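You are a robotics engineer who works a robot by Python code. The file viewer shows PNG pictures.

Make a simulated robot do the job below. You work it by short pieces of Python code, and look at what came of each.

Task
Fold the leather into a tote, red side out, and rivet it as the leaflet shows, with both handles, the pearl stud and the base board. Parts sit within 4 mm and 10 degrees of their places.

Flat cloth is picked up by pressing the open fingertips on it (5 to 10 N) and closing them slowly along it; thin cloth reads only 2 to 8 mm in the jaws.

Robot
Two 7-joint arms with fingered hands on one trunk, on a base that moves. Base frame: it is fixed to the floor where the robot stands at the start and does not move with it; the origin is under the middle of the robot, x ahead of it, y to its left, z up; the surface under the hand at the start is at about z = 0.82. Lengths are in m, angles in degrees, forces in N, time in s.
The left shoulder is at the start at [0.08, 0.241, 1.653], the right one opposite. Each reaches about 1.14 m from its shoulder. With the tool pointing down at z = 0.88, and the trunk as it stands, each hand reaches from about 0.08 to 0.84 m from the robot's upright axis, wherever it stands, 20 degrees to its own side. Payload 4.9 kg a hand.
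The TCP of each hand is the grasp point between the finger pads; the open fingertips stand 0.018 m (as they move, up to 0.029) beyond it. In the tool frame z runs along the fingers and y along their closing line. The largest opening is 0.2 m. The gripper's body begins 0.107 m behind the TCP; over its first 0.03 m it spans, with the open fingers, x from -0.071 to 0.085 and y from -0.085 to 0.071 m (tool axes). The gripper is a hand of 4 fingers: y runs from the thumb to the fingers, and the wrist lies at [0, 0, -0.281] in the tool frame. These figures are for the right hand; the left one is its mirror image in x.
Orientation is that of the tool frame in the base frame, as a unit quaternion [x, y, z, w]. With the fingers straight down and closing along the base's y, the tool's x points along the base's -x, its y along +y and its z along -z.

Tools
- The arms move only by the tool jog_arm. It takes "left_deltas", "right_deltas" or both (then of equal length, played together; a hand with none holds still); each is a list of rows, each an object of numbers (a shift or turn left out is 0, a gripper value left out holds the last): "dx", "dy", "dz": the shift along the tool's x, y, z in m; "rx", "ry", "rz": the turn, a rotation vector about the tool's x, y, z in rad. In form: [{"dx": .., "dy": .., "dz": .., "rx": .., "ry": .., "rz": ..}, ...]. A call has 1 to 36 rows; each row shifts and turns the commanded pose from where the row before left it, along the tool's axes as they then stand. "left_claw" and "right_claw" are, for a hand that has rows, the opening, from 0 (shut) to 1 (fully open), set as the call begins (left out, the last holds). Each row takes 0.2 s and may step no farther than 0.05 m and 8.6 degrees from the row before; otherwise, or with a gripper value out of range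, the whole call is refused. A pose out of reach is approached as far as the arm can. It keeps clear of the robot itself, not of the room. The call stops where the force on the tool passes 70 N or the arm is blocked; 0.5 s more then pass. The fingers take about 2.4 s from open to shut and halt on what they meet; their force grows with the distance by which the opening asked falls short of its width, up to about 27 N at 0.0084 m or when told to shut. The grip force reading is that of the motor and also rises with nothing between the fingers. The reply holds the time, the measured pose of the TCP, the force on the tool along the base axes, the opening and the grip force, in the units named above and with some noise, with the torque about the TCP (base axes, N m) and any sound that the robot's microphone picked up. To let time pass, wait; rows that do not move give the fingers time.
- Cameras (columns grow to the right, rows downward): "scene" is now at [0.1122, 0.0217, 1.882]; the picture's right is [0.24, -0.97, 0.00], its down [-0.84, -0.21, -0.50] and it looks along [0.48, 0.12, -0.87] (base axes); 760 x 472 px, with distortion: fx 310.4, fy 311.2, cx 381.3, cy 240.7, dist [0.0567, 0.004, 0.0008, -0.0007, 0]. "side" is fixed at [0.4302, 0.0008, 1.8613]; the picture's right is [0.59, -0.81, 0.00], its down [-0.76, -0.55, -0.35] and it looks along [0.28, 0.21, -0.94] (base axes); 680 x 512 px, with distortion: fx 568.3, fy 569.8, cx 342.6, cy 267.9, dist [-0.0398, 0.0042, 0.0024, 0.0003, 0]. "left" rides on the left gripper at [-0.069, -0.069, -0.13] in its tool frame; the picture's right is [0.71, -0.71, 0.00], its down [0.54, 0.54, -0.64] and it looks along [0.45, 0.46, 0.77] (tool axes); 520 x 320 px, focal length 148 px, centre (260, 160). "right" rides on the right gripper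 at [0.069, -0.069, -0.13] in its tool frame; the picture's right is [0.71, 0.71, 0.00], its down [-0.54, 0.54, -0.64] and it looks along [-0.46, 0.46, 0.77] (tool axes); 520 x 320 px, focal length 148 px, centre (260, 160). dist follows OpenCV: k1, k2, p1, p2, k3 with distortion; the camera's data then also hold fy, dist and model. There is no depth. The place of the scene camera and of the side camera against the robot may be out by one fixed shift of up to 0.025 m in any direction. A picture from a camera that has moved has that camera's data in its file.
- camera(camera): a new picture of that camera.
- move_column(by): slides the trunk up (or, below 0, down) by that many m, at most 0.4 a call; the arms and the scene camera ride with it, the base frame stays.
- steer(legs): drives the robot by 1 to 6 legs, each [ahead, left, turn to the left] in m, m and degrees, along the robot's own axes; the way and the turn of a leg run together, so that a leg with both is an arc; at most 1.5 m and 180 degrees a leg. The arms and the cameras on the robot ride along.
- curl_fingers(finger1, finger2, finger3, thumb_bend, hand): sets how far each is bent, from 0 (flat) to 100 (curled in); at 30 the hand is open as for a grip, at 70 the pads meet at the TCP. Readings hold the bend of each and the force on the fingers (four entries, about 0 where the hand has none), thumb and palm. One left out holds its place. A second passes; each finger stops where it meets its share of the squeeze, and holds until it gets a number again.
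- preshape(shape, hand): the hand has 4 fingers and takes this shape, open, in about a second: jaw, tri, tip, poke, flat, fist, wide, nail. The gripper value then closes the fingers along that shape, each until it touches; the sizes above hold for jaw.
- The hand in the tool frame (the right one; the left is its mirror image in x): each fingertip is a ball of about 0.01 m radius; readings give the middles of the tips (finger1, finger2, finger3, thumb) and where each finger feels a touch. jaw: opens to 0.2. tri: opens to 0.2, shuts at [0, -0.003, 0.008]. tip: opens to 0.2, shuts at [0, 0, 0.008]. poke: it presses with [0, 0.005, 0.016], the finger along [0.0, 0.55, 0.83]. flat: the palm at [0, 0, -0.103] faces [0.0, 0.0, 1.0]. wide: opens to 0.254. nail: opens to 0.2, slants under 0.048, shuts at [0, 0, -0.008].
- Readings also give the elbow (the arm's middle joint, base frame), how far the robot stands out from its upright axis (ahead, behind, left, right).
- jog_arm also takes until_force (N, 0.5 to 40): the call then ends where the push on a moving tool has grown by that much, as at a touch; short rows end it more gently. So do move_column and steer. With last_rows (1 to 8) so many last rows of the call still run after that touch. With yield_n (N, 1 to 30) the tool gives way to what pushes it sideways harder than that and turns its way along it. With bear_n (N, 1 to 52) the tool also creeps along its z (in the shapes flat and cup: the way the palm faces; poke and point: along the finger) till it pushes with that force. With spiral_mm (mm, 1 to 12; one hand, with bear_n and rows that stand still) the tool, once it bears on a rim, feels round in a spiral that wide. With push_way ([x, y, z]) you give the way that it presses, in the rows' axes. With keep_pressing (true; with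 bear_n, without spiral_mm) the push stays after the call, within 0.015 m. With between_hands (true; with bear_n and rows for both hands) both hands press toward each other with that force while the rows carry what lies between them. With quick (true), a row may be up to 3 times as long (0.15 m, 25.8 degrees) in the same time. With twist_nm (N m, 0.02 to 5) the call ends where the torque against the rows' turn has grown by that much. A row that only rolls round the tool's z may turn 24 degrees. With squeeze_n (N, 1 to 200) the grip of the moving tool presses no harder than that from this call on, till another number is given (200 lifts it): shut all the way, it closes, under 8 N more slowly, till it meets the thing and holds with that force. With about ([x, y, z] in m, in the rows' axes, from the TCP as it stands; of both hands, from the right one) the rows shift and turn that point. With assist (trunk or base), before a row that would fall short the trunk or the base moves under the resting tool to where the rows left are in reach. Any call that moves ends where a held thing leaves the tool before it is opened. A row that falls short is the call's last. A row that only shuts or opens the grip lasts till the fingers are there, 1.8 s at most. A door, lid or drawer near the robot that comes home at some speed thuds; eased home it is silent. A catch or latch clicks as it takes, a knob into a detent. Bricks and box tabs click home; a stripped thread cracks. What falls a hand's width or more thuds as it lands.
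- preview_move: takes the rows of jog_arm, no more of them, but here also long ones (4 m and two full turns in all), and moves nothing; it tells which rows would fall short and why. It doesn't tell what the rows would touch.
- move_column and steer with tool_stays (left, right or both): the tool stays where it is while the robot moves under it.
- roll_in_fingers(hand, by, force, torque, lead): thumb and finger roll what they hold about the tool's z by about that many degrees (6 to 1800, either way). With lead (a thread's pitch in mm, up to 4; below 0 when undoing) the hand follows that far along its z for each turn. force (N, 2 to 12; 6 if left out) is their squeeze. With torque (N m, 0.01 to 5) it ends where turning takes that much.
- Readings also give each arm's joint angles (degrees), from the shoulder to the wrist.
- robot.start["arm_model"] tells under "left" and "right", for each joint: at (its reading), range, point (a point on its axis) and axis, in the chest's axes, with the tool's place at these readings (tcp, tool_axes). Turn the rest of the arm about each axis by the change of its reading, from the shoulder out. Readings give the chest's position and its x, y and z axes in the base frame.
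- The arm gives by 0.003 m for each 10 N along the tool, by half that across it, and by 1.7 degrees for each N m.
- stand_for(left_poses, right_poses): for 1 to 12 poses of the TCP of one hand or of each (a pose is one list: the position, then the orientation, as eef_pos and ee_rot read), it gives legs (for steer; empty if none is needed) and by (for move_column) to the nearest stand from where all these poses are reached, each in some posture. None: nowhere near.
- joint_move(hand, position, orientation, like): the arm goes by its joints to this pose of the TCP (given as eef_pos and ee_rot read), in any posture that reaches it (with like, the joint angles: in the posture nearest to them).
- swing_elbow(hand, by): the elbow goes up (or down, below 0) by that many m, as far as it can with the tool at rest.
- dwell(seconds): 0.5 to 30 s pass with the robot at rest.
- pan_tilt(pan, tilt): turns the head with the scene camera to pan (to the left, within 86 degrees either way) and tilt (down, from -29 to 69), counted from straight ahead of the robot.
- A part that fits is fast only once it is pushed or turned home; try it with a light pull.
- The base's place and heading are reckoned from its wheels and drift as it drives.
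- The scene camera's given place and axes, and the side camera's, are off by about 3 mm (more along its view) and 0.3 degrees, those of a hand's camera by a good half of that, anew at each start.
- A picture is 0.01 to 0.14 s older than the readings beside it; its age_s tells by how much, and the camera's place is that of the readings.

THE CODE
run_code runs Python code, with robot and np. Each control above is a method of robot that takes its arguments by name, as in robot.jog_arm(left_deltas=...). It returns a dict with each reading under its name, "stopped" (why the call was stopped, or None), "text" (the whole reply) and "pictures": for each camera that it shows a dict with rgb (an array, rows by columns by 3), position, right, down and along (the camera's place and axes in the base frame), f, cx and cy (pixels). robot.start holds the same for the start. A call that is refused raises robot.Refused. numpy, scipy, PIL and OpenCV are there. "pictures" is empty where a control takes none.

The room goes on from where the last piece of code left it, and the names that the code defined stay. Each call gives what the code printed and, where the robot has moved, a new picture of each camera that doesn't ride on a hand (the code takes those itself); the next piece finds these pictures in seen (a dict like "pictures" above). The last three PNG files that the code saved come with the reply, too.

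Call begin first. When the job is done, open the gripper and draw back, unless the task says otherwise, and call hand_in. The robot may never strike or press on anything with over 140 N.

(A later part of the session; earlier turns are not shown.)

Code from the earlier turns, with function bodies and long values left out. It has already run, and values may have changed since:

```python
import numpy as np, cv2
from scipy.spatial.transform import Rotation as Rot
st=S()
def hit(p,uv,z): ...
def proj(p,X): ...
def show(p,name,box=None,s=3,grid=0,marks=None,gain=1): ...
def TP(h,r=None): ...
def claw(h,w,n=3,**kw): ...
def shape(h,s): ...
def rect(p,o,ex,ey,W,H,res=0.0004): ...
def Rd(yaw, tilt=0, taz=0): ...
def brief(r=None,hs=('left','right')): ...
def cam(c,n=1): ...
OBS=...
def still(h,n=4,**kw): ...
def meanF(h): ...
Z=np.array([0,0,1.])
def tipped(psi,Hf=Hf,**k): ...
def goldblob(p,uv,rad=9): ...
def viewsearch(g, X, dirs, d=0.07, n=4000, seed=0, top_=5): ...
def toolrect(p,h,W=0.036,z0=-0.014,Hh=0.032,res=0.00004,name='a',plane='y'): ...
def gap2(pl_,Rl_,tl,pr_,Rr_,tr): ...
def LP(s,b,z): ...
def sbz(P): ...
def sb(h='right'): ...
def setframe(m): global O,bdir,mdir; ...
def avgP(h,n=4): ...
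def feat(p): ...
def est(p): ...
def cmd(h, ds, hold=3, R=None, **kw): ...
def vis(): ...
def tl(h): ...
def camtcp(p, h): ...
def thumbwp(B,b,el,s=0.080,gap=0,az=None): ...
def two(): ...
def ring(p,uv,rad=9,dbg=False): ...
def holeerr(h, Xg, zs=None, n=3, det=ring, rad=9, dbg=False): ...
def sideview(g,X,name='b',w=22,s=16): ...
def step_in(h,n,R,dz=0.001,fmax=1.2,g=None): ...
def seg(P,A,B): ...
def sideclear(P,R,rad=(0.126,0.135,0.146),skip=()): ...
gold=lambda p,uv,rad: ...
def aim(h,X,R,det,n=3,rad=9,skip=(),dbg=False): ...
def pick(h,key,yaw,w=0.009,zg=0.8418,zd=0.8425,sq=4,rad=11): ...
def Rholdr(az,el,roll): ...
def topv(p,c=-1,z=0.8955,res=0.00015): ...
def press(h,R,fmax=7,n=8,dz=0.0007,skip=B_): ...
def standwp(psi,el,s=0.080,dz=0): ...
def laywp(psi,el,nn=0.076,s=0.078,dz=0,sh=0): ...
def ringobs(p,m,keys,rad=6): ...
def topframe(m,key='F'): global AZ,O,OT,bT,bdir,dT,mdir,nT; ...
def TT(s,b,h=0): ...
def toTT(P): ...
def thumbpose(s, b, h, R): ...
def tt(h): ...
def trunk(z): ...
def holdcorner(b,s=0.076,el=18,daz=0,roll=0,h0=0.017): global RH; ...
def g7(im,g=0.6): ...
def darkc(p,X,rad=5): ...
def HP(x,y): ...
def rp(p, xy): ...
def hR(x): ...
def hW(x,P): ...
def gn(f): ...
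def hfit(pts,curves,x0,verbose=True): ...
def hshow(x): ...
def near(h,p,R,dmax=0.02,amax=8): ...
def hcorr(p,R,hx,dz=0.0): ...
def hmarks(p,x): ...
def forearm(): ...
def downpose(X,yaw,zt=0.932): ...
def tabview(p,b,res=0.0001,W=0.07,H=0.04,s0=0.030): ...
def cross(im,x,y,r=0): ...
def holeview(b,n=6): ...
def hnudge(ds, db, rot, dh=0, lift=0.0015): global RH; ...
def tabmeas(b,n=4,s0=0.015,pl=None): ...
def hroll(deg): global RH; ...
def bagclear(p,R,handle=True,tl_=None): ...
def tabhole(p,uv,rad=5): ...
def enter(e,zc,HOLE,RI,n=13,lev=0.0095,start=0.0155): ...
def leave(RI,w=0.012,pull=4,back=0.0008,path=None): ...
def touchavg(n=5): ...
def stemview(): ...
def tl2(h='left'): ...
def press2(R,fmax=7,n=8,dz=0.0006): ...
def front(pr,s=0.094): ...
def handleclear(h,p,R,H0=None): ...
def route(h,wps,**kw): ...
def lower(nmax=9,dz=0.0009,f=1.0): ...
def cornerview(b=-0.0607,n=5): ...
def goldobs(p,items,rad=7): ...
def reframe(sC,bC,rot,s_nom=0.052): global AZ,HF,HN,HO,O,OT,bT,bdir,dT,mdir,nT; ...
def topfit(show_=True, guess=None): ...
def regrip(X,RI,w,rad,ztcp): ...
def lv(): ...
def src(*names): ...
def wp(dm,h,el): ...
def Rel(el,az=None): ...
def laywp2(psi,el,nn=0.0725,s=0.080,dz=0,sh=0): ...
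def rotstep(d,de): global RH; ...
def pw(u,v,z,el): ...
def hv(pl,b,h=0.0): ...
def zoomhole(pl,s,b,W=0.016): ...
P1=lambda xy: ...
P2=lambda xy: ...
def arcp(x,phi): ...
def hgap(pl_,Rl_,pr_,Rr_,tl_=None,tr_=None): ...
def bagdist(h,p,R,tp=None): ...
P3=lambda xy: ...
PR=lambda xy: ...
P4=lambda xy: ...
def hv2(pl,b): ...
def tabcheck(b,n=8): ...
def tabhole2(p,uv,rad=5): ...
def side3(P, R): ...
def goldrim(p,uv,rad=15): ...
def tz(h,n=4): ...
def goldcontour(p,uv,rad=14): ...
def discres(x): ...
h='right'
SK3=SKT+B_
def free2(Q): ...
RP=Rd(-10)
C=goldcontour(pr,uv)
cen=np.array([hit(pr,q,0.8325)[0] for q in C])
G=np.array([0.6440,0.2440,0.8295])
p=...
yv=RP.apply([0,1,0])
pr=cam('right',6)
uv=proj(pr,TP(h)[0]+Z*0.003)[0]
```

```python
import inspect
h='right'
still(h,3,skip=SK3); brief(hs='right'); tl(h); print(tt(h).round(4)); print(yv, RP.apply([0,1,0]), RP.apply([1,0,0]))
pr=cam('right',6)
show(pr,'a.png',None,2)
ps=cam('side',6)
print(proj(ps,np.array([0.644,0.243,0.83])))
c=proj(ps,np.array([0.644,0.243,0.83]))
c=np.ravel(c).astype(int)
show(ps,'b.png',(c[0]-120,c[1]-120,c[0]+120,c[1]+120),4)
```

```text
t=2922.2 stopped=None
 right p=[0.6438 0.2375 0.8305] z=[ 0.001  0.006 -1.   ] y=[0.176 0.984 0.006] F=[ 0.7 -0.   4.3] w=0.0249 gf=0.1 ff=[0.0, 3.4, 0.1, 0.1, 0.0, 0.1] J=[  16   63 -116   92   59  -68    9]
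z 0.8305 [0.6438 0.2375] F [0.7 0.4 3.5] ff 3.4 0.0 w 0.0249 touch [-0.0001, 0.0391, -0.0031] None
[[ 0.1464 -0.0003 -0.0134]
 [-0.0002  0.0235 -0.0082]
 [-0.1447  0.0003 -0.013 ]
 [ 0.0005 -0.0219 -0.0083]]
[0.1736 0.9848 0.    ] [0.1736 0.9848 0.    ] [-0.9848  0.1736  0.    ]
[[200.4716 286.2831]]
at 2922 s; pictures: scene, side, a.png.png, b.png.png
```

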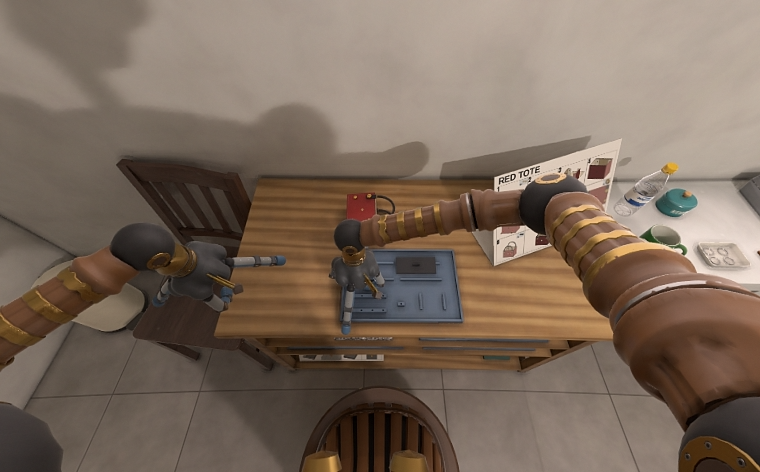

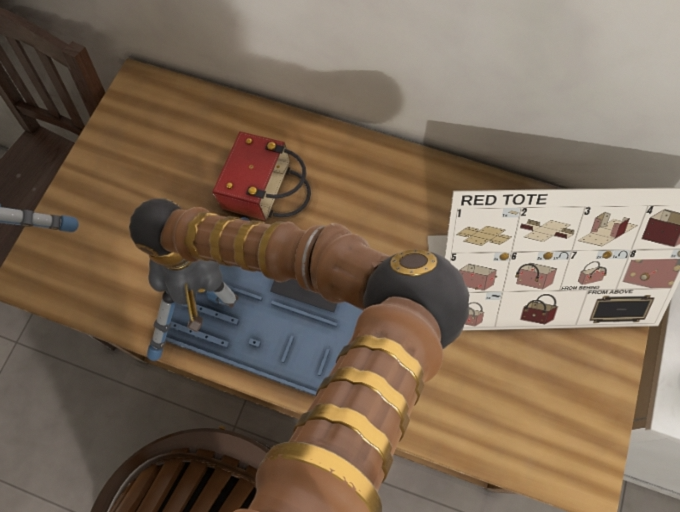

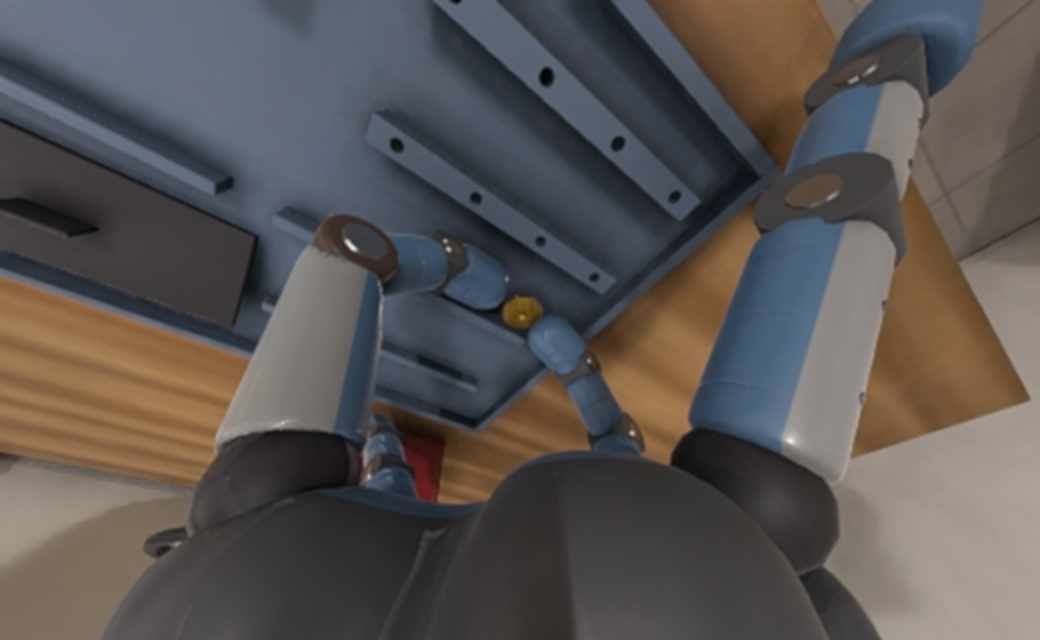

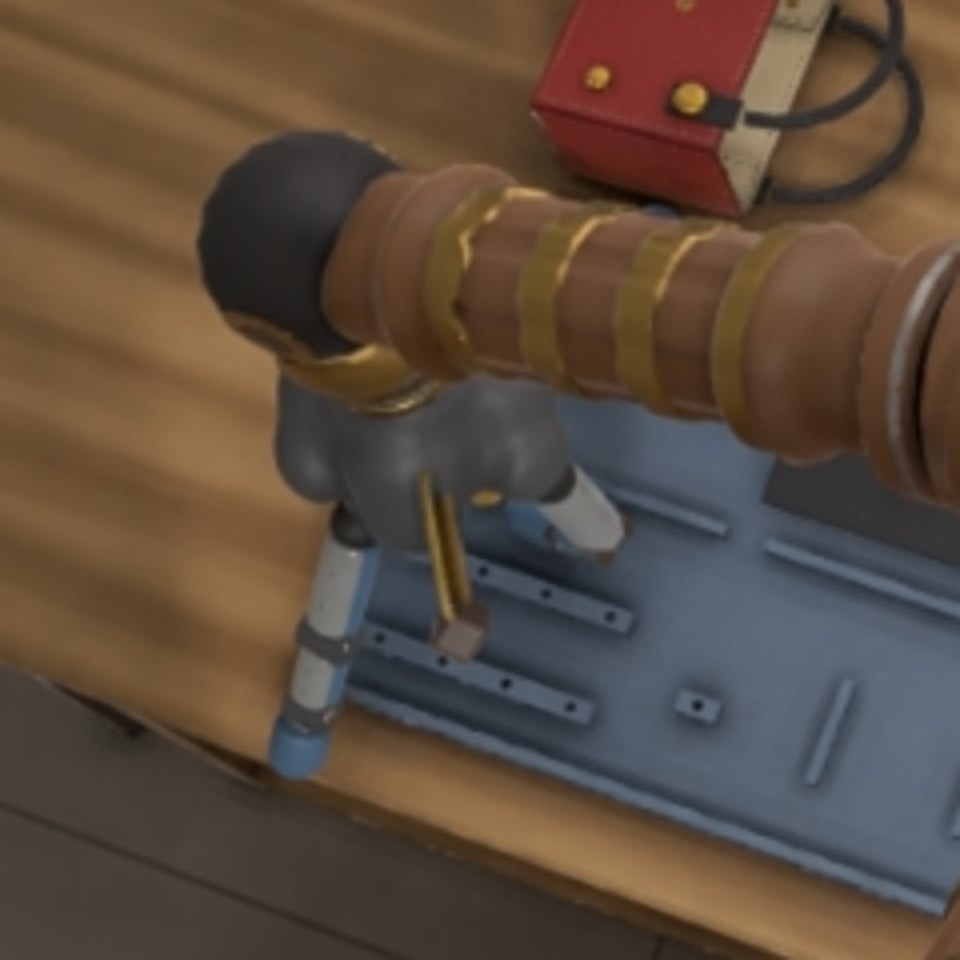

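```python
cmd(h,[(0,0,0.0016)],R=RP,skip=SK3); tl(h)
for i in range(4):
    cmd(h,[-yv*0.002]*3,R=RP,skip=SK3); tl(h); print(st.r[h+'_finger forces'])
    if np.linalg.norm(meanF(h))>3: break
pr=cam('right',6)
c=np.ravel(proj(pr,TP(h)[0])).astype(int)
show(pr,'a.png',(c[0]-50,c[1]-40,c[0]+50,c[1]+40),9)
```

```text
z 0.8310 [0.6437 0.2373] F [ 0.7 -0.1  0.7] ff 0.4 0.0 w 0.0256 touch [0.0004, 0.0421, -0.003] None
z 0.8332 [0.6424 0.2334] F [0.1 0.2 0.1] ff 0.1 0.0 w 0.0253 touch None None
[0.0, 0.1, 0.0, 0.0, 0.0, 0.0]
z 0.8324 [0.6409 0.2276] F [-0.1  0.   0.4] ff 0.0 0.0 w 0.0253 touch None None
[0.1, 0.0, 0.1, 0.1, 0.0, 0.0]
z 0.8320 [0.6398 0.222 ] F [0.1 0.3 0. ] ff 0.0 0.0 w 0.0253 touch None None
[0.0, 0.0, 0.0, 0.0, 0.0, 0.0]
z 0.8319 [0.6366 0.2148] F [ 0.2  0.  -0.4] ff 0.0 0.0 w 0.0253 touch None None
[0.0, 0.0, 0.0, 0.0, 0.0, 0.0]
at 2928 s; pictures: scene, side, a.png.png
```

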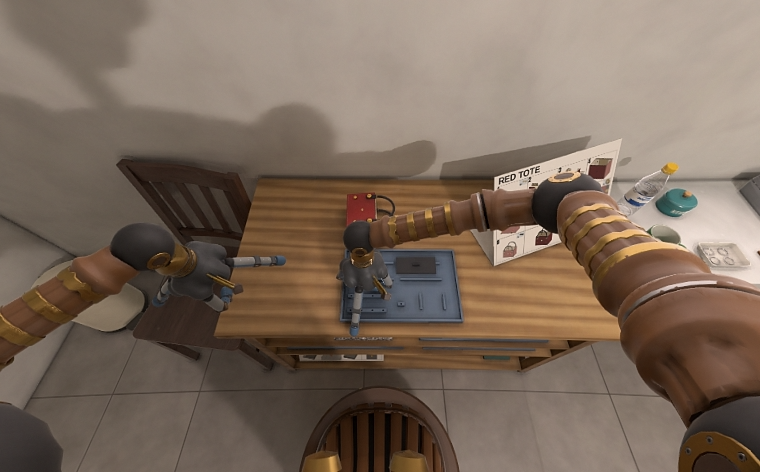

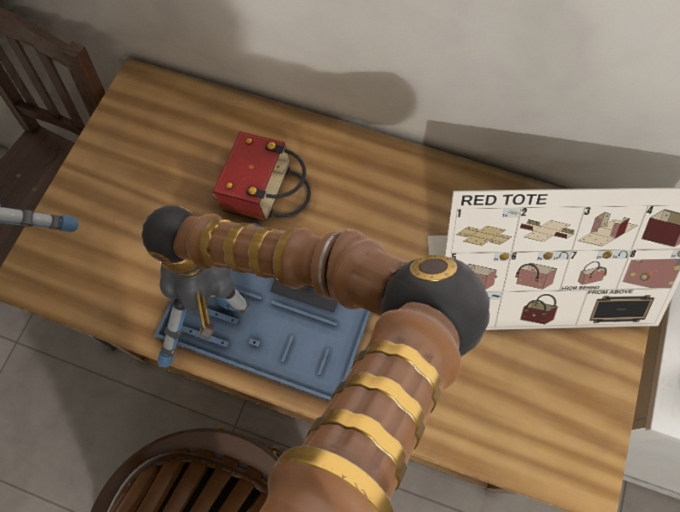

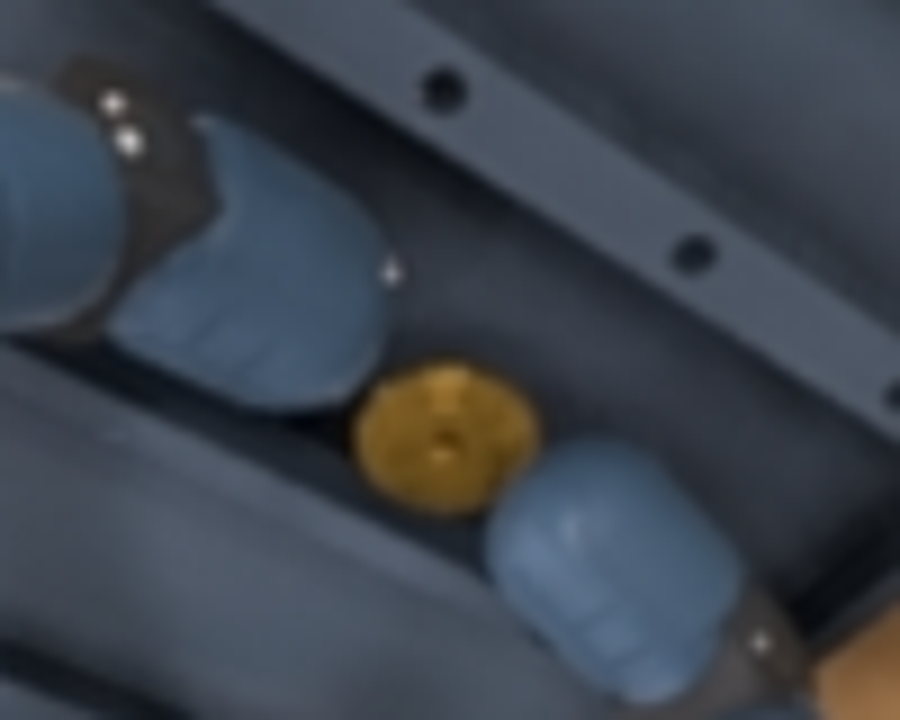

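```python
from scipy.optimize import least_squares
def studpos(zr=0.832,n=6,name='a.png'):
    pr=cam('right',n); p,R=TP('right')
    uv=np.ravel(proj(pr,np.r_[p[:2],zr]))
    C=goldcontour(pr,uv,rad=18); P=hit(pr,C,zr)
    f=lambda x:np.linalg.norm(P[:,:2]-x[:2],axis=1)-x[2]
    s=least_squares(f,np.r_[P[:,:2].mean(0),0.011],loss='soft_l1',f_scale=0.0004)
    X=np.r_[s.x[:2],zr]; print('stud',X,'r',s.x[2].round(4),'tool',R.inv().apply(X-p).round(4))
    ex=-R.apply([1,0,0]); ey=-R.apply([0,1,0]); ex[2]=0; ey[2]=0
    im=g7(rect(pr,np.r_[p[:2],zr]-ex*0.04-ey*0.04,ex,ey,0.08,0.08,0.0001),0.6).copy()
    cv2.line(im,(400,0),(400,800),(0,255,0),1); cv2.line(im,(0,400),(800,400),(0,255,0),1)
    show(im,name,s=1)
    return X
X=studpos()
print(tt('right').round(4))
```

```text
stud [0.6461 0.2199 0.832 ] r 0.0111 tool [-0.0084  0.0068 -0.0001]
[[ 0.1464 -0.0003 -0.0134]
 [-0.0003  0.0233 -0.008 ]
 [-0.1447  0.0003 -0.013 ]
 [ 0.0005 -0.0219 -0.0083]]
at 2928 s; pictures: a.png.png
```

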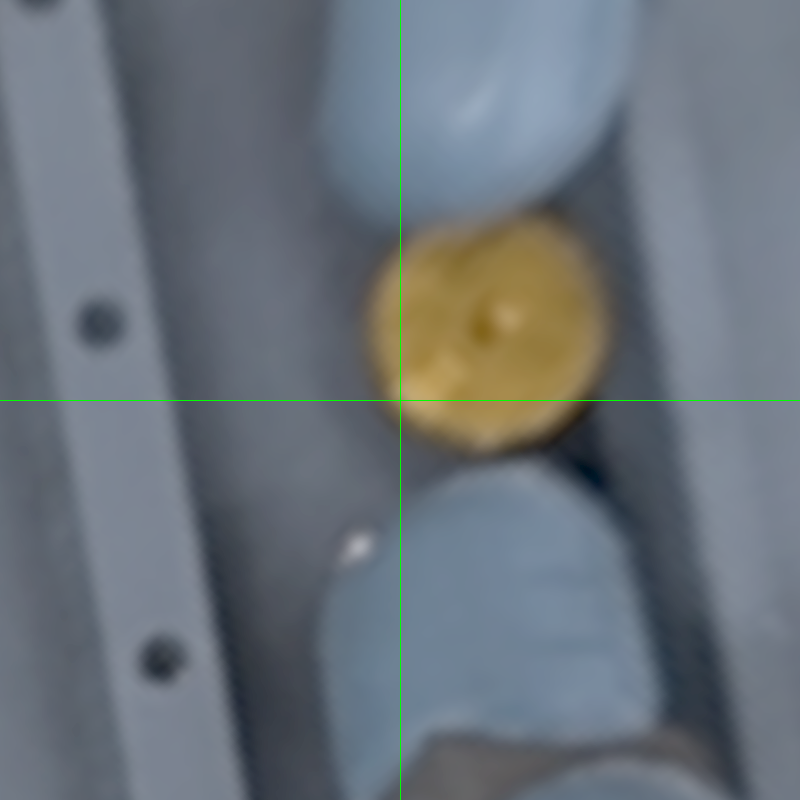

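```python
cmd(h,[(0,0.002,0),(0.003,0.001,0),(0.003,0,0)],R=RP,skip=SK3); tl(h); print(st.r[h+'_finger forces'], bagdist('right',*TP('right')))
for i in range(5):
    cmd(h,[(0,-0.003,0)]*3,R=RP,skip=SK3); tl(h); print(st.r[h+'_finger forces'])
    if np.linalg.norm(meanF(h))>3: break
X=studpos()
```

```text
z 0.8326 [0.6447 0.2175] F [0.1 0.3 0.1] ff 0.0 0.0 w 0.0253 touch None None
[0.0, 0.0, 0.0, 0.1, 0.0, 0.1] (0.0113, [-0.145, 0.0, -0.013])
z 0.8329 [0.643  0.2095] F [ 0.1 -0.1  0.2] ff 0.0 0.0 w 0.0253 touch None None
[0.1, 0.0, 0.0, 0.0, 0.0, 0.0]
z 0.8307 [0.6429 0.1998] F [0.2 0.  0.5] ff 0.0 0.0 w 0.0253 touch None None
[0.0, 0.0, 0.1, 0.1, 0.0, 0.0]
z 0.8323 [0.6452 0.1899] F [-0.1  0.3  0.6] ff 0.3 0.1 w 0.0253 touch [-0.0077, 0.0288, -0.0033] None
[0.0, 0.3, 0.0, 0.0, 0.1, 0.0]
z 0.8325 [0.6457 0.1821] F [-0.3 -0.2  0.2] ff 0.6 0.0 w 0.0252 touch [-0.0083, 0.0264, -0.0043] None
[0.0, 0.6, 0.1, 0.1, 0.0, 0.0]
z 0.8315 [0.6444 0.1717] F [-0.1 -0.   0.1] ff 0.0 0.1 w 0.0247 touch None None
[0.0, 0.0, 0.0, 0.0, 0.1, 0.1]
stud [0.6355 0.1798 0.832 ] r 0.0099 tool [ 0.0102  0.0065 -0.0005]
at 2936 s; pictures: scene, side, a.png.png
```

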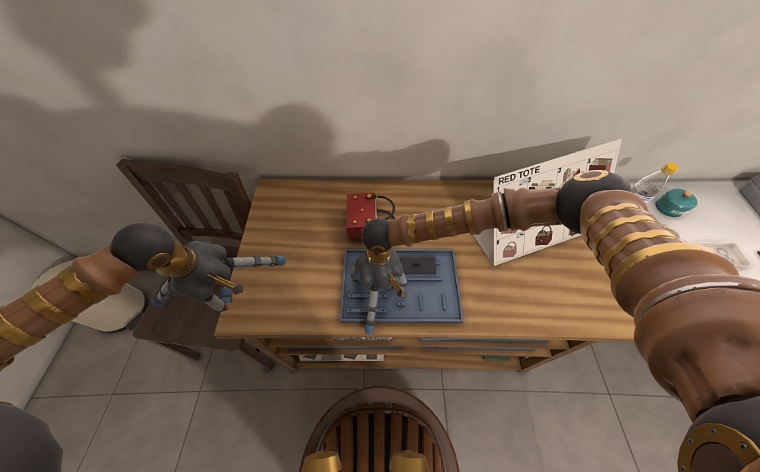

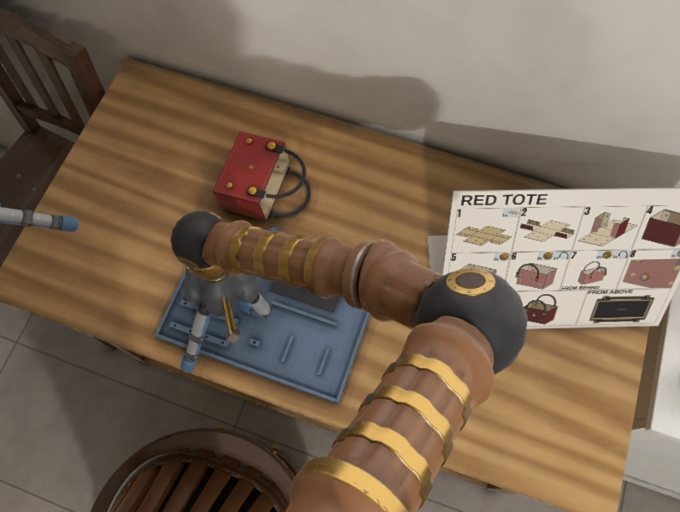

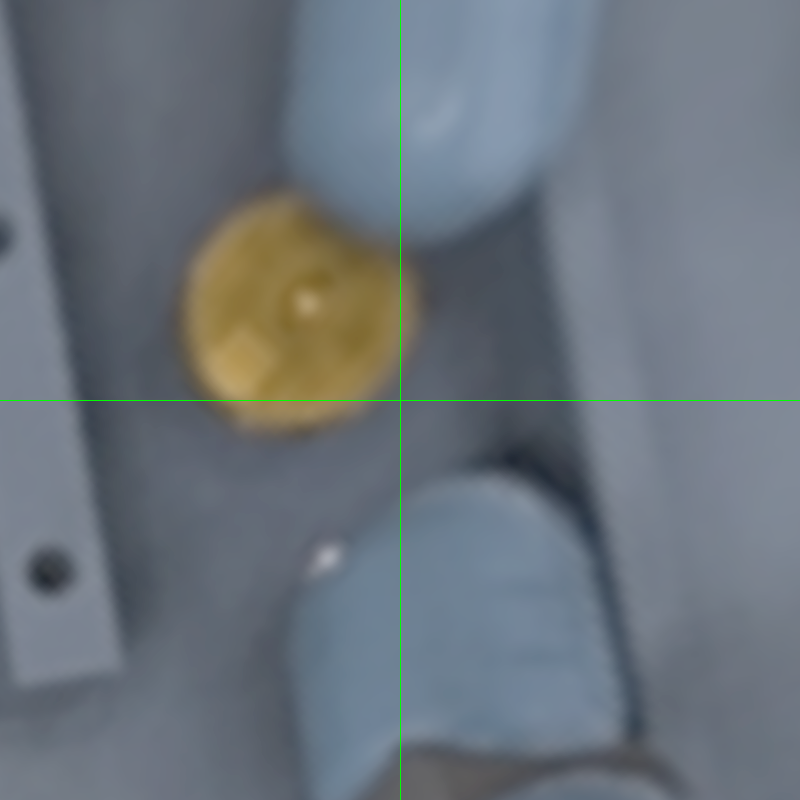

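```python
xv=RP.apply([1,0,0])
cmd(h,[yv*0.004,yv*0.004],R=RP,skip=SK3); tl(h)
cmd(h,[xv*0.005,xv*0.005],R=RP,skip=SK3); tl(h)
X=studpos()
```

```text
z 0.8324 [0.6447 0.1798] F [0.2 0.1 0.2] ff 0.0 0.0 w 0.0262 touch None None
z 0.8325 [0.6342 0.182 ] F [-0.1  0.2  0. ] ff 0.0 0.0 w 0.0262 touch None None
stud [0.6358 0.1829 0.832 ] r 0.0114 tool [-0.0014  0.0012  0.0005]
at 2939 s; pictures: scene, side, a.png.png
```

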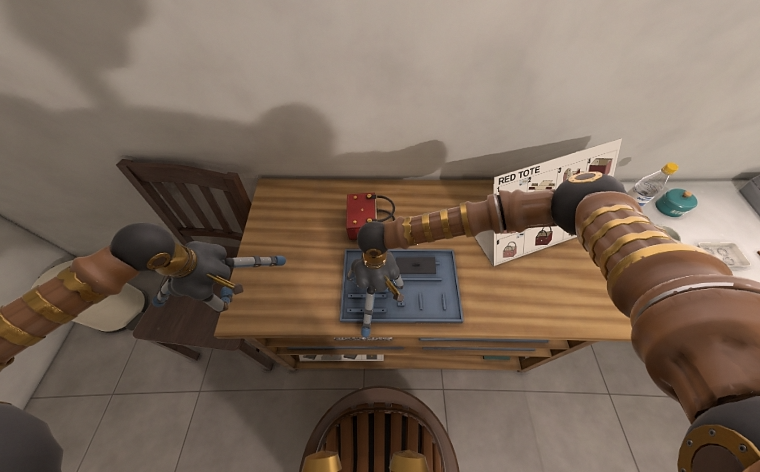

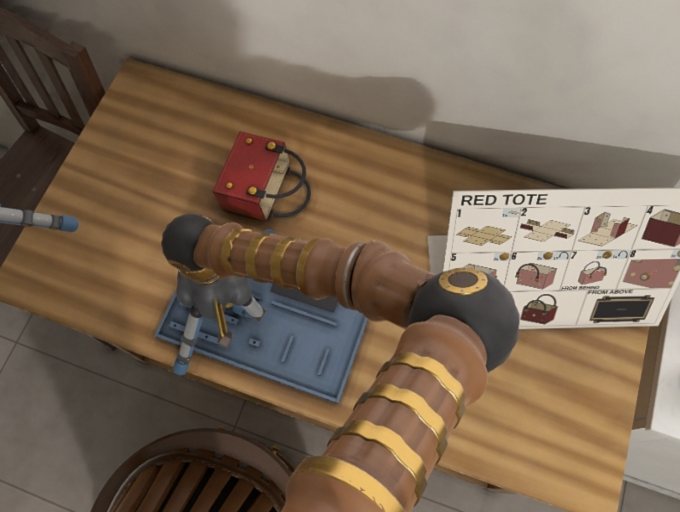

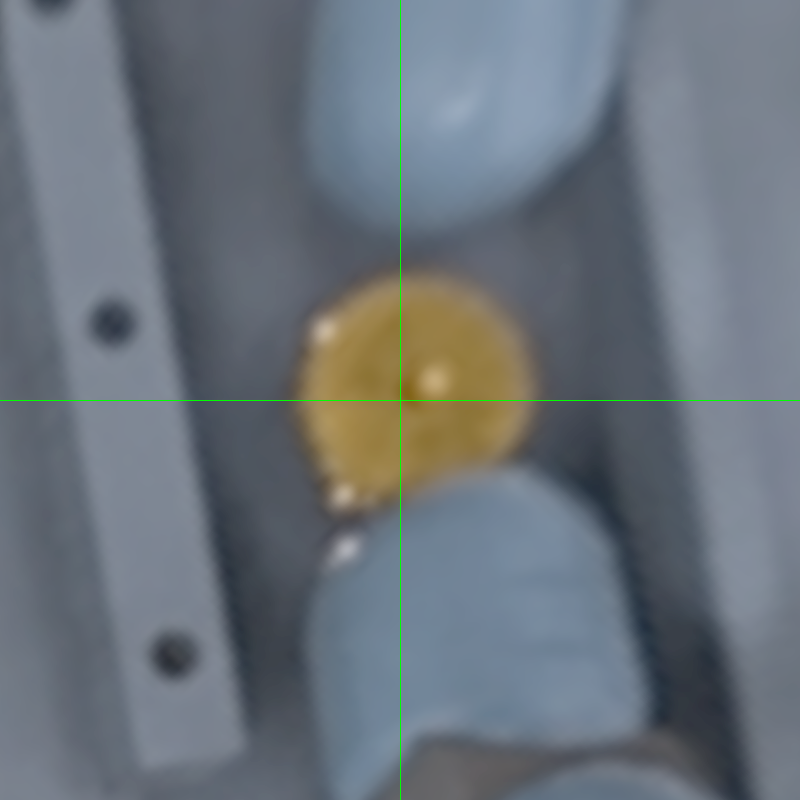

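```python
cmd(h,[-xv*0.0008],R=RP,skip=SK3); tl(h)
for i in range(8):
    cmd(h,[(0,0,-0.0008)],R=RP,hold=4,skip=SK3); tl(h); print(st.r[h+'_finger forces'])
    if meanF(h)[2]>1.8: break
X=studpos()
```

```text
z 0.8322 [0.636 0.181] F [ 0.1  0.1 -0.3] ff 0.0 0.0 w 0.0262 touch None None
z 0.8313 [0.6355 0.1813] F [0.2 0.1 0.1] ff 0.1 0.0 w 0.0262 touch None None
[0.1, 0.1, 0.0, 0.2, 0.0, 0.0]
z 0.8307 [0.6359 0.182 ] F [0.1 0.3 0.2] ff 0.0 0.0 w 0.0262 touch None None
[0.0, 0.0, 0.0, 0.1, 0.0, 0.0]
z 0.8301 [0.6358 0.1827] F [ 0.2  0.  -0.3] ff 0.0 0.1 w 0.0262 touch None None
[0.0, 0.0, 0.0, 0.0, 0.1, 0.0]
z 0.8293 [0.6362 0.1816] F [ 0.1 -0.2 -0. ] ff 0.0 0.0 w 0.0262 touch None None
[0.1, 0.0, 0.1, 0.0, 0.0, 0.0]
z 0.8290 [0.6366 0.1807] F [-0.1  0.4  0.2] ff 0.0 0.1 w 0.0262 touch None None
[0.0, 0.0, 0.0, 0.1, 0.1, 0.0]
z 0.8280 [0.6354 0.1809] F [0.2 0.3 0.6] ff 0.1 0.4 w 0.027 touch None [-0.0008, -0.0231, 0.0021]
[0.0, 0.1, 0.0, 0.0, 0.4, 0.1]
z 0.8282 [0.6353 0.1809] F [ 0.4 -0.1  1.6] ff 0.1 1.6 w 0.027 touch None [0.0001, -0.0227, 0.0007]
[0.0, 0.1, 0.0, 0.0, 1.6, 0.1]
z 0.8284 [0.6353 0.1809] F [ 0.3 -0.5  4.4] ff 1.6 3.8 w 0.0254 touch [0.0, 0.0224, 0.0026] [0.0004, -0.0218, 0.0014]
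[0.1, 1.6, 0.0, 0.0, 3.8, 0.0]
stud [0.6349 0.1819 0.832 ] r 0.0114 tool [ 0.0006  0.0009 -0.0036]
at 2948 s; pictures: scene, side, a.png.png
```

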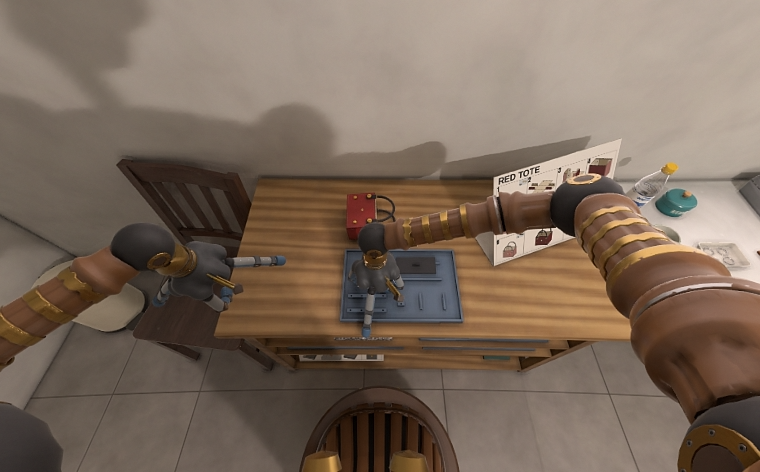

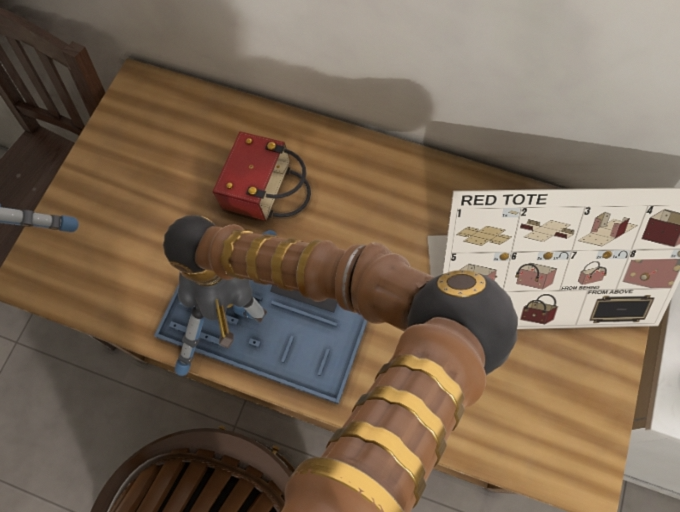

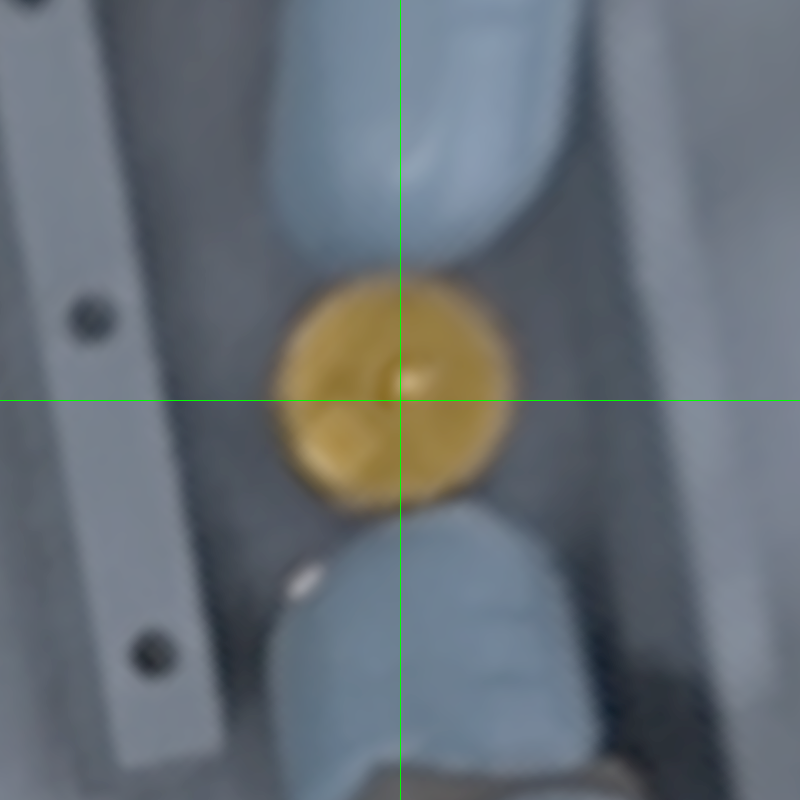

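```python
cmd(h,[(0,0,0.0004)],R=RP,hold=2,skip=SK3); tl(h)
claw(h,0.008,n=8,squeeze_n=5,skip=SK3); tl(h); print(st.r[h+'_finger forces']); print(tt(h).round(4))
X=studpos()
```

```text
z 0.8285 [0.6353 0.1809] F [-0.1 -0.   5.3] ff 1.8 3.8 w 0.0254 touch [0.0002, 0.0223, 0.0022] [0.0002, -0.0226, 0.003]
z 0.8275 [0.637  0.1808] F [ 1.2 -0.2  5. ] ff 3.1 2.9 w 0.0179 touch [0.0011, 0.0114, -0.0052] [0.0009, -0.011, -0.0051]
[3.1, 3.1, 4.3, 0.0, 2.9, 0.1]
[[ 0.1282 -0.0004 -0.0002]
 [ 0.0004  0.0183 -0.0085]
 [-0.1402 -0.0006 -0.0083]
 [-0.0004 -0.0175 -0.0081]]
stud [0.6357 0.1813 0.832 ] r 0.0108 tool [ 0.0014  0.0002 -0.0045]
at 2951 s; pictures: scene, side, a.png.png
```

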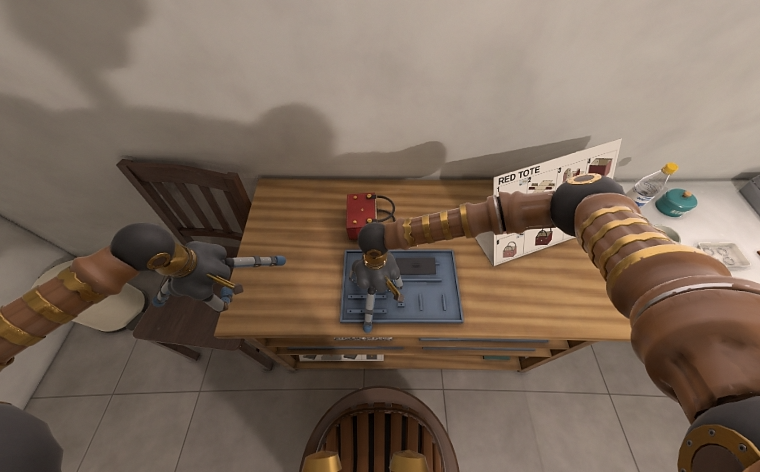

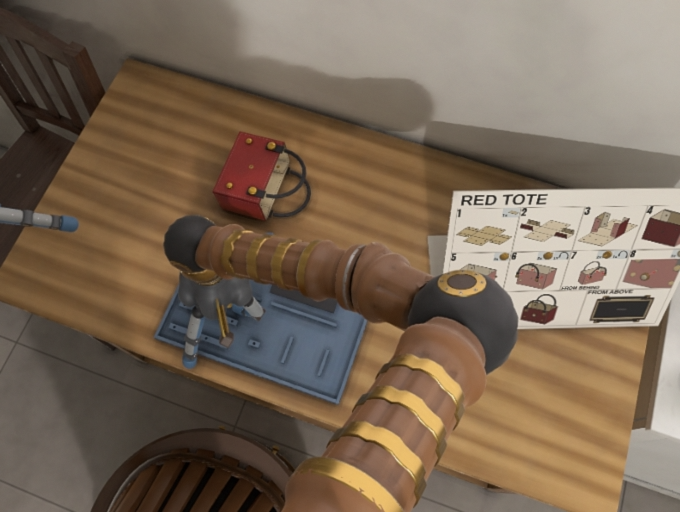

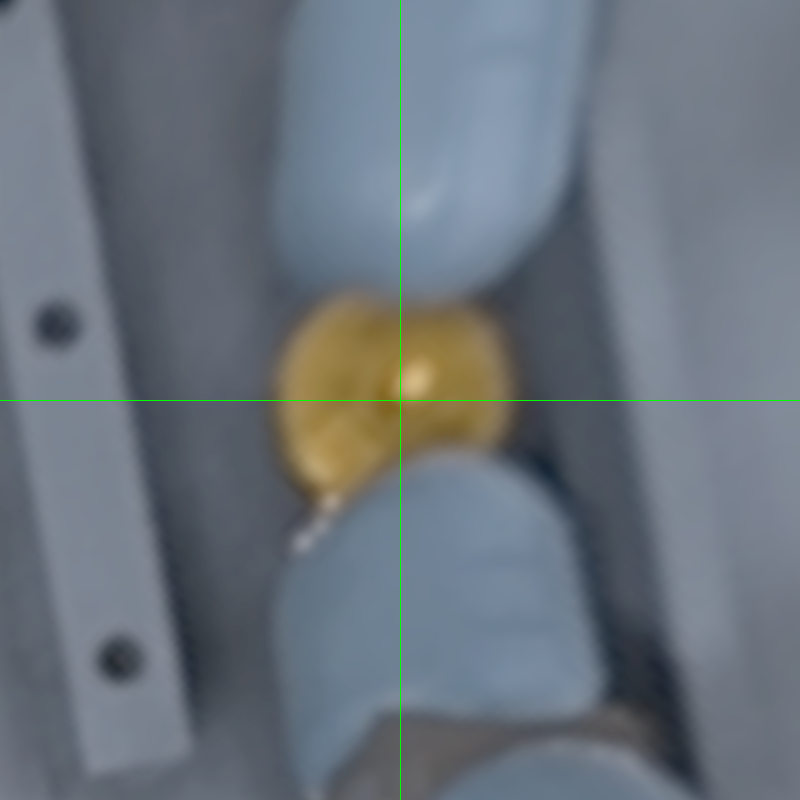

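```python
print(st.r[h+'_touch'])
for i in range(5):
    cmd(h,[(0,0,0.002)],R=RP,hold=3,skip=SK3); tl(h); print(st.r[h+'_finger forces'], tt(h)[[0,2]].round(4).tolist())
    if meanF(h)[2]<-2.0: break
pr=cam('right',6)
show(pr,'a.png',None,2)
```

```text
[[0.1281, -0.0003, 0.0078], [0.0011, 0.0114, -0.0052], [-0.1314, -0.0012, -0.0072], [0.0009, -0.011, -0.0051]]
z 0.8299 [0.6374 0.1814] F [ 1.7 -0.1  5.4] ff 2.6 4.0 w 0.0175 touch [0.0022, 0.0085, -0.0069] [0.002, -0.0111, -0.001]
[3.3, 2.6, 4.3, 0.1, 4.0, 0.0] [[0.1257, 0.0002, 0.0008], [-0.1387, 0.0001, -0.0061]]
z 0.8311 [0.6357 0.1812] F [ 1.8 -0.6  2.2] ff 2.5 3.9 w 0.0175 touch [0.0022, 0.0083, -0.007] [0.0028, -0.0105, -0.0013]
[2.3, 2.5, 4.0, 0.0, 3.9, 0.0] [[0.125, 0.0003, 0.0017], [-0.1381, 0.001, -0.0072]]
z 0.8323 [0.6357 0.182 ] F [ 1.4 -0.3  1.3] ff 3.2 4.7 w 0.0168 touch [0.0019, 0.01, -0.0057] [0.0019, -0.0108, -0.0007]
[2.2, 3.2, 3.9, 0.1, 4.7, 0.1] [[0.1238, 0.0004, 0.0023], [-0.1372, 0.0014, -0.0054]]
z 0.8340 [0.6362 0.182 ] F [1.  0.2 1.6] ff 3.2 4.7 w 0.0168 touch [0.0017, 0.01, -0.0056] [0.002, -0.0117, -0.0011]
[2.1, 3.2, 3.6, 0.0, 4.7, 0.1] [[0.1238, 0.0004, 0.0023], [-0.1374, -0.0005, -0.005]]
z 0.8361 [0.6363 0.1817] F [ 1.  -0.   1.8] ff 3.2 4.7 w 0.0168 touch [0.002, 0.0094, -0.006] [0.0021, -0.0113, -0.0007]
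[1.4, 3.2, 2.7, 0.0, 4.7, 0.0] [[0.1231, -0.0001, 0.0027], [-0.1357, 0.0, -0.0037]]
at 2956 s; pictures: scene, side, a.png.png
```

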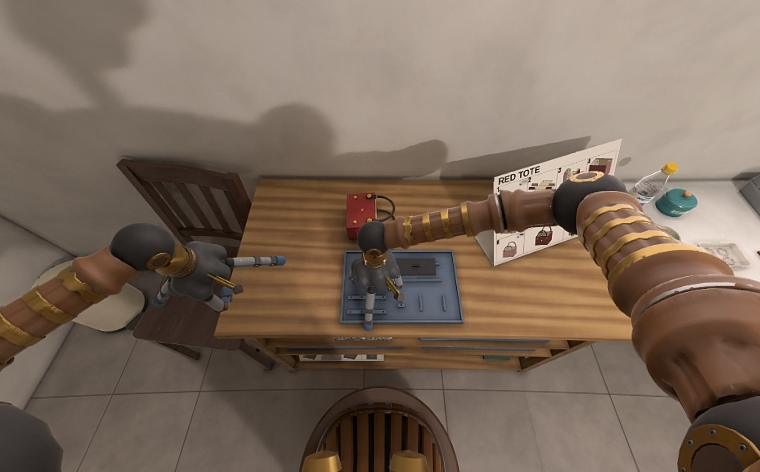

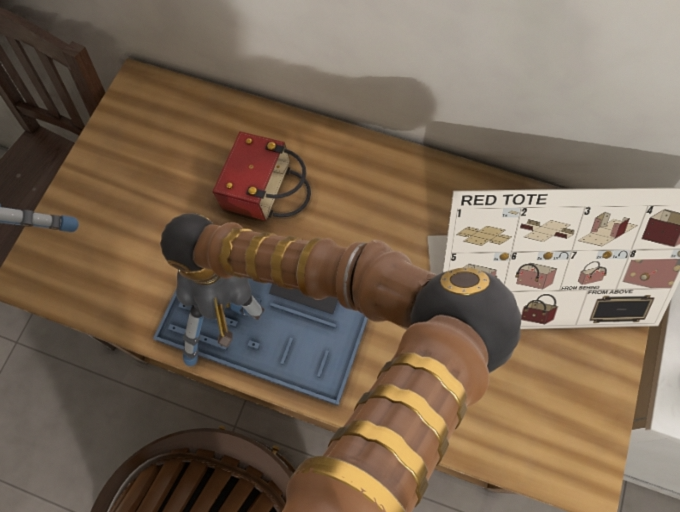

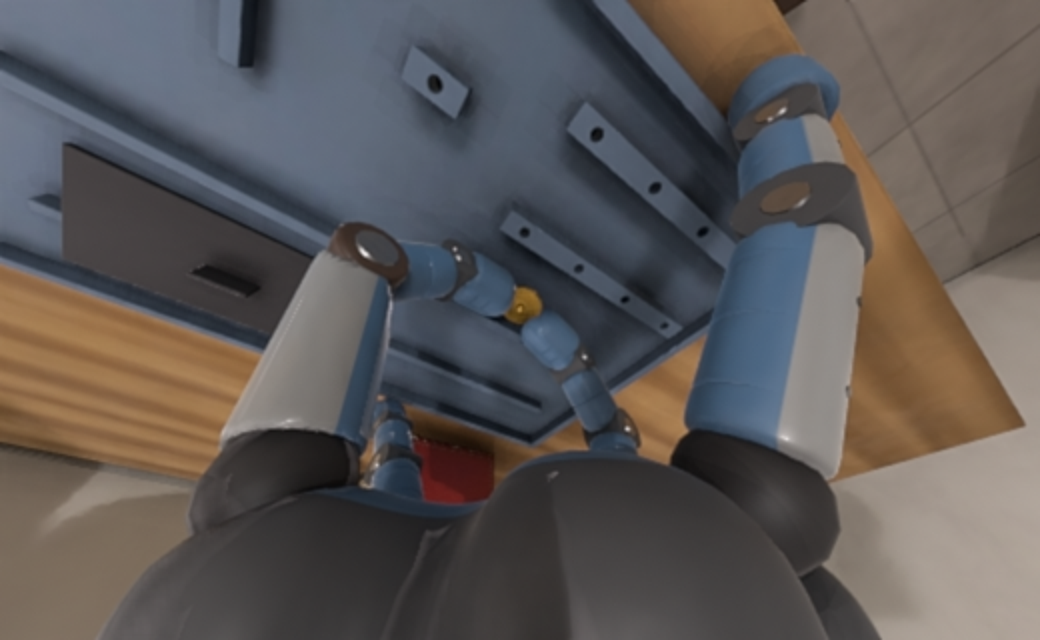

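```python
for i in range(4):
    cmd(h,[(0,0,0.0035)],R=RP,hold=3,skip=SK3); tl(h); print(st.r[h+'_finger forces'], tt(h)[[0,2]].round(4).tolist())
    if meanF(h)[2]<-2.0: break
for i in range(4):
    still(h,10,skip=SK3); print(st.r['t'], tz(h), st.r[h+'_gripper_width'], st.r[h+'_finger forces'])
pr=cam('right',6)
c=np.ravel(proj(pr,TP(h)[0])).astype(int)
show(pr,'a.png',(c[0]-40,c[1]-35,c[0]+40,c[1]+35),10)
```

```text
z 0.8391 [0.6364 0.1803] F [-0.   0.   0.8] ff 3.1 4.6 w 0.0168 touch [0.0023, 0.0101, -0.0062] [0.0024, -0.0114, -0.0016]
[1.1, 3.1, 1.5, 0.1, 4.6, 0.0] [[0.1226, -0.0002, 0.0032], [-0.1334, 0.0001, -0.0032]]
z 0.8415 [0.6355 0.1813] F [-0.4  0.   0.4] ff 3.1 4.8 w 0.0168 touch [0.0015, 0.0103, -0.0069] [0.0019, -0.0111, -0.0008]
[0.6, 3.1, 0.4, 0.0, 4.8, 0.0] [[0.1222, -0.0007, 0.003], [-0.1321, 0.0005, -0.0026]]
z 0.8470 [0.6356 0.1809] F [ 0.2 -0.1 -0. ] ff 1.9 4.2 w 0.0158 touch [0.001, 0.0105, -0.0048] [0.0023, -0.0106, -0.0006]
[0.0, 1.9, 0.0, 0.0, 4.2, 0.0] [[0.1296, 0.0001, -0.0009], [-0.1347, -0.0003, -0.0048]]
z 0.8494 [0.6365 0.1823] F [-0.5 -0.4  0.2] ff 2.0 4.3 w 0.0158 touch [0.0009, 0.0104, -0.0054] [0.0017, -0.0115, -0.0005]
[0.0, 2.0, 0.1, 0.1, 4.3, 0.0] [[0.1313, -0.0008, -0.0022], [-0.1347, -0.0003, -0.0048]]
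2961.7 [ 0.0019  0.01   -0.0049  0.0017 -0.0111 -0.    ] 0.0158 [0.1, 1.9, 0.1, 0.1, 4.1, 0.0]
2965.0 [ 0.0021  0.0098 -0.0059  0.002  -0.0109 -0.001 ] 0.0159 [0.0, 2.3, 0.0, 0.0, 4.2, 0.1]
2968.3 [ 0.0009  0.0099 -0.0049  0.0017 -0.0109 -0.0006] 0.0152 [0.1, 2.2, 0.0, 0.0, 3.2, 0.0]
2971.9 [ 0.0015  0.0102 -0.0049  0.0019 -0.0112  0.0004] 0.0152 [0.0, 2.5, 0.1, 0.0, 3.7, 0.0]
at 2973 s; pictures: scene, side, a.png.png
```

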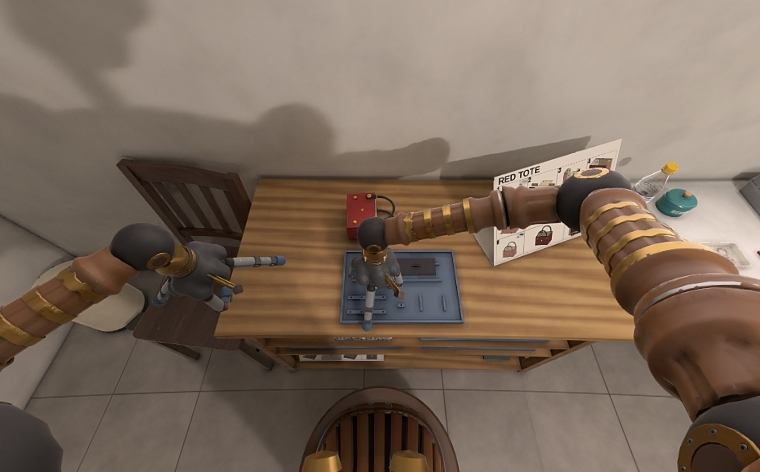

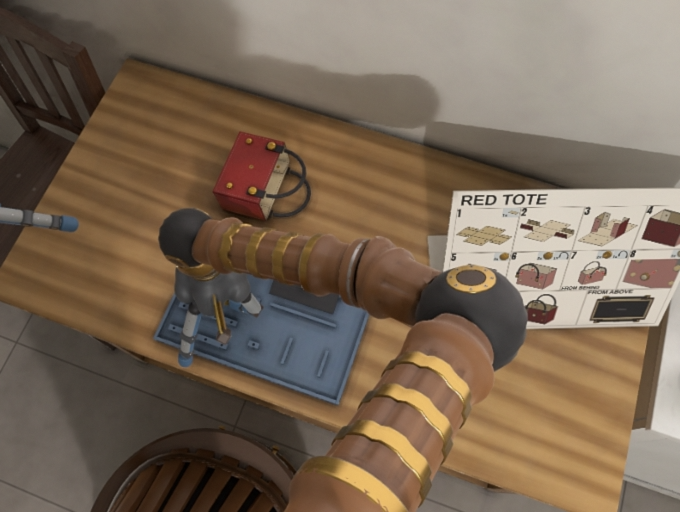

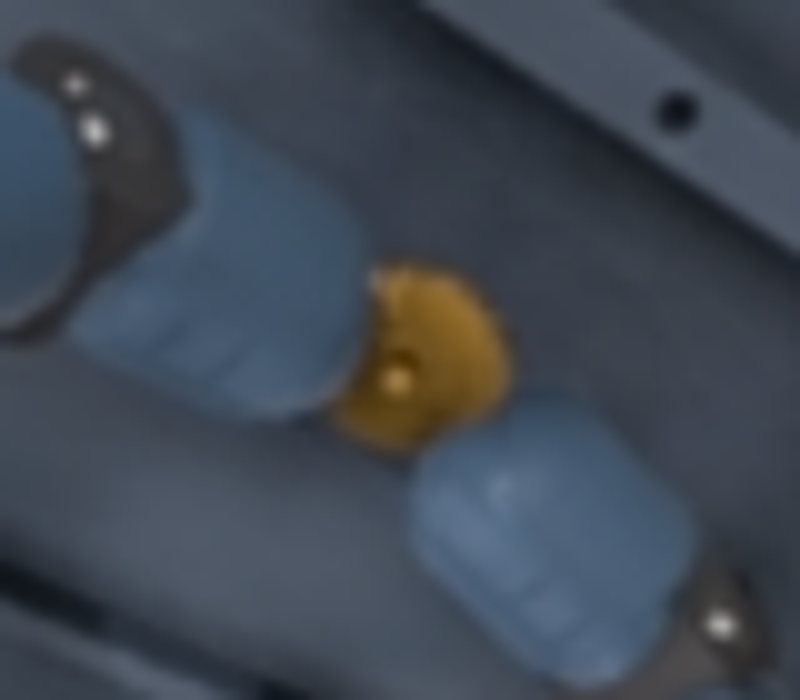

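```python
for i in range(10):
    still(h,10,skip=SK3); 
    if not st.r.get(h+'_touch'): print('no touch',st.r['t'],st.r[h+'_gripper_width']); break
    try: print(st.r['t'], tz(h), st.r[h+'_gripper_width'], st.r[h+'_finger forces'], tt(h)[[1,3]].round(4).tolist())
    except Exception as e: print('lost',e); break
pr=cam('right',6)
c=np.ravel(proj(pr,TP(h)[0])).astype(int)
show(pr,'a.png',(c[0]-40,c[1]-35,c[0]+40,c[1]+35),10)
```

```text
2975.2 [ 0.0019  0.0097 -0.0049  0.0017 -0.011   0.    ] 0.0152 [0.0, 2.4, 0.0, 0.0, 3.7, 0.0] [[-0.0003, 0.0163, -0.0075], [-0.0003, -0.0169, -0.0082]]
2978.5 [ 0.0023  0.01   -0.0046  0.002  -0.011  -0.0004] 0.0152 [0.1, 2.4, 0.1, 0.0, 3.7, 0.0] [[-0.0003, 0.0163, -0.0075], [-0.0003, -0.0169, -0.0082]]
2981.8 [ 0.002   0.0101 -0.005   0.0018 -0.0112 -0.0002] 0.0152 [0.0, 2.4, 0.1, 0.1, 3.7, 0.1] [[-0.0003, 0.0163, -0.0075], [-0.0003, -0.0169, -0.0082]]
2985.1 [ 0.0014  0.0101 -0.0052  0.0013 -0.0114 -0.0002] 0.0149 [0.1, 2.6, 0.1, 0.1, 3.9, 0.0] [[-0.0011, 0.0172, -0.0074], [-0.0003, -0.0169, -0.0082]]
2988.6 [ 0.002   0.009  -0.0058  0.0019 -0.0108  0.    ] 0.0146 [0.1, 2.2, 0.0, 0.0, 3.8, 0.0] [[0.0002, 0.0171, -0.0081], [-0.0003, -0.0169, -0.0082]]
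2991.9 [ 0.0016  0.0096 -0.0051  0.0018 -0.0107  0.    ] 0.0139 [0.0, 2.4, 0.0, 0.1, 4.7, 0.1] [[-0.0011, 0.0176, -0.007], [-0.0003, -0.0169, -0.0082]]
2995.5 [ 0.0023  0.0098 -0.0058  0.0021 -0.0108 -0.0001] 0.0153 [0.1, 2.4, 0.0, 0.0, 4.1, 0.0] [[0.0, 0.0173, -0.0073], [-0.0003, -0.0169, -0.0082]]
2999.0 [ 0.0012  0.0104 -0.0042  0.0012 -0.0099  0.0002] 0.0141 [0.1, 2.4, 0.1, 0.0, 4.6, 0.1] [[0.0001, 0.0176, -0.0064], [-0.0003, -0.0169, -0.0082]]
3002.4 [ 0.0021  0.0098 -0.005   0.0022 -0.011   0.0003] 0.0144 [0.0, 2.6, 0.1, 0.0, 4.6, 0.0] [[0.0, 0.0171, -0.0072], [-0.0003, -0.0169, -0.0082]]
3005.7 [ 0.0012  0.0102 -0.005   0.001  -0.011   0.    ] 0.0143 [0.0, 2.8, 0.0, 0.1, 4.6, 0.1] [[-0.0007, 0.0172, -0.0086], [-0.0003, -0.0169, -0.0082]]
at 3007 s; pictures: scene, side, a.png.png
```

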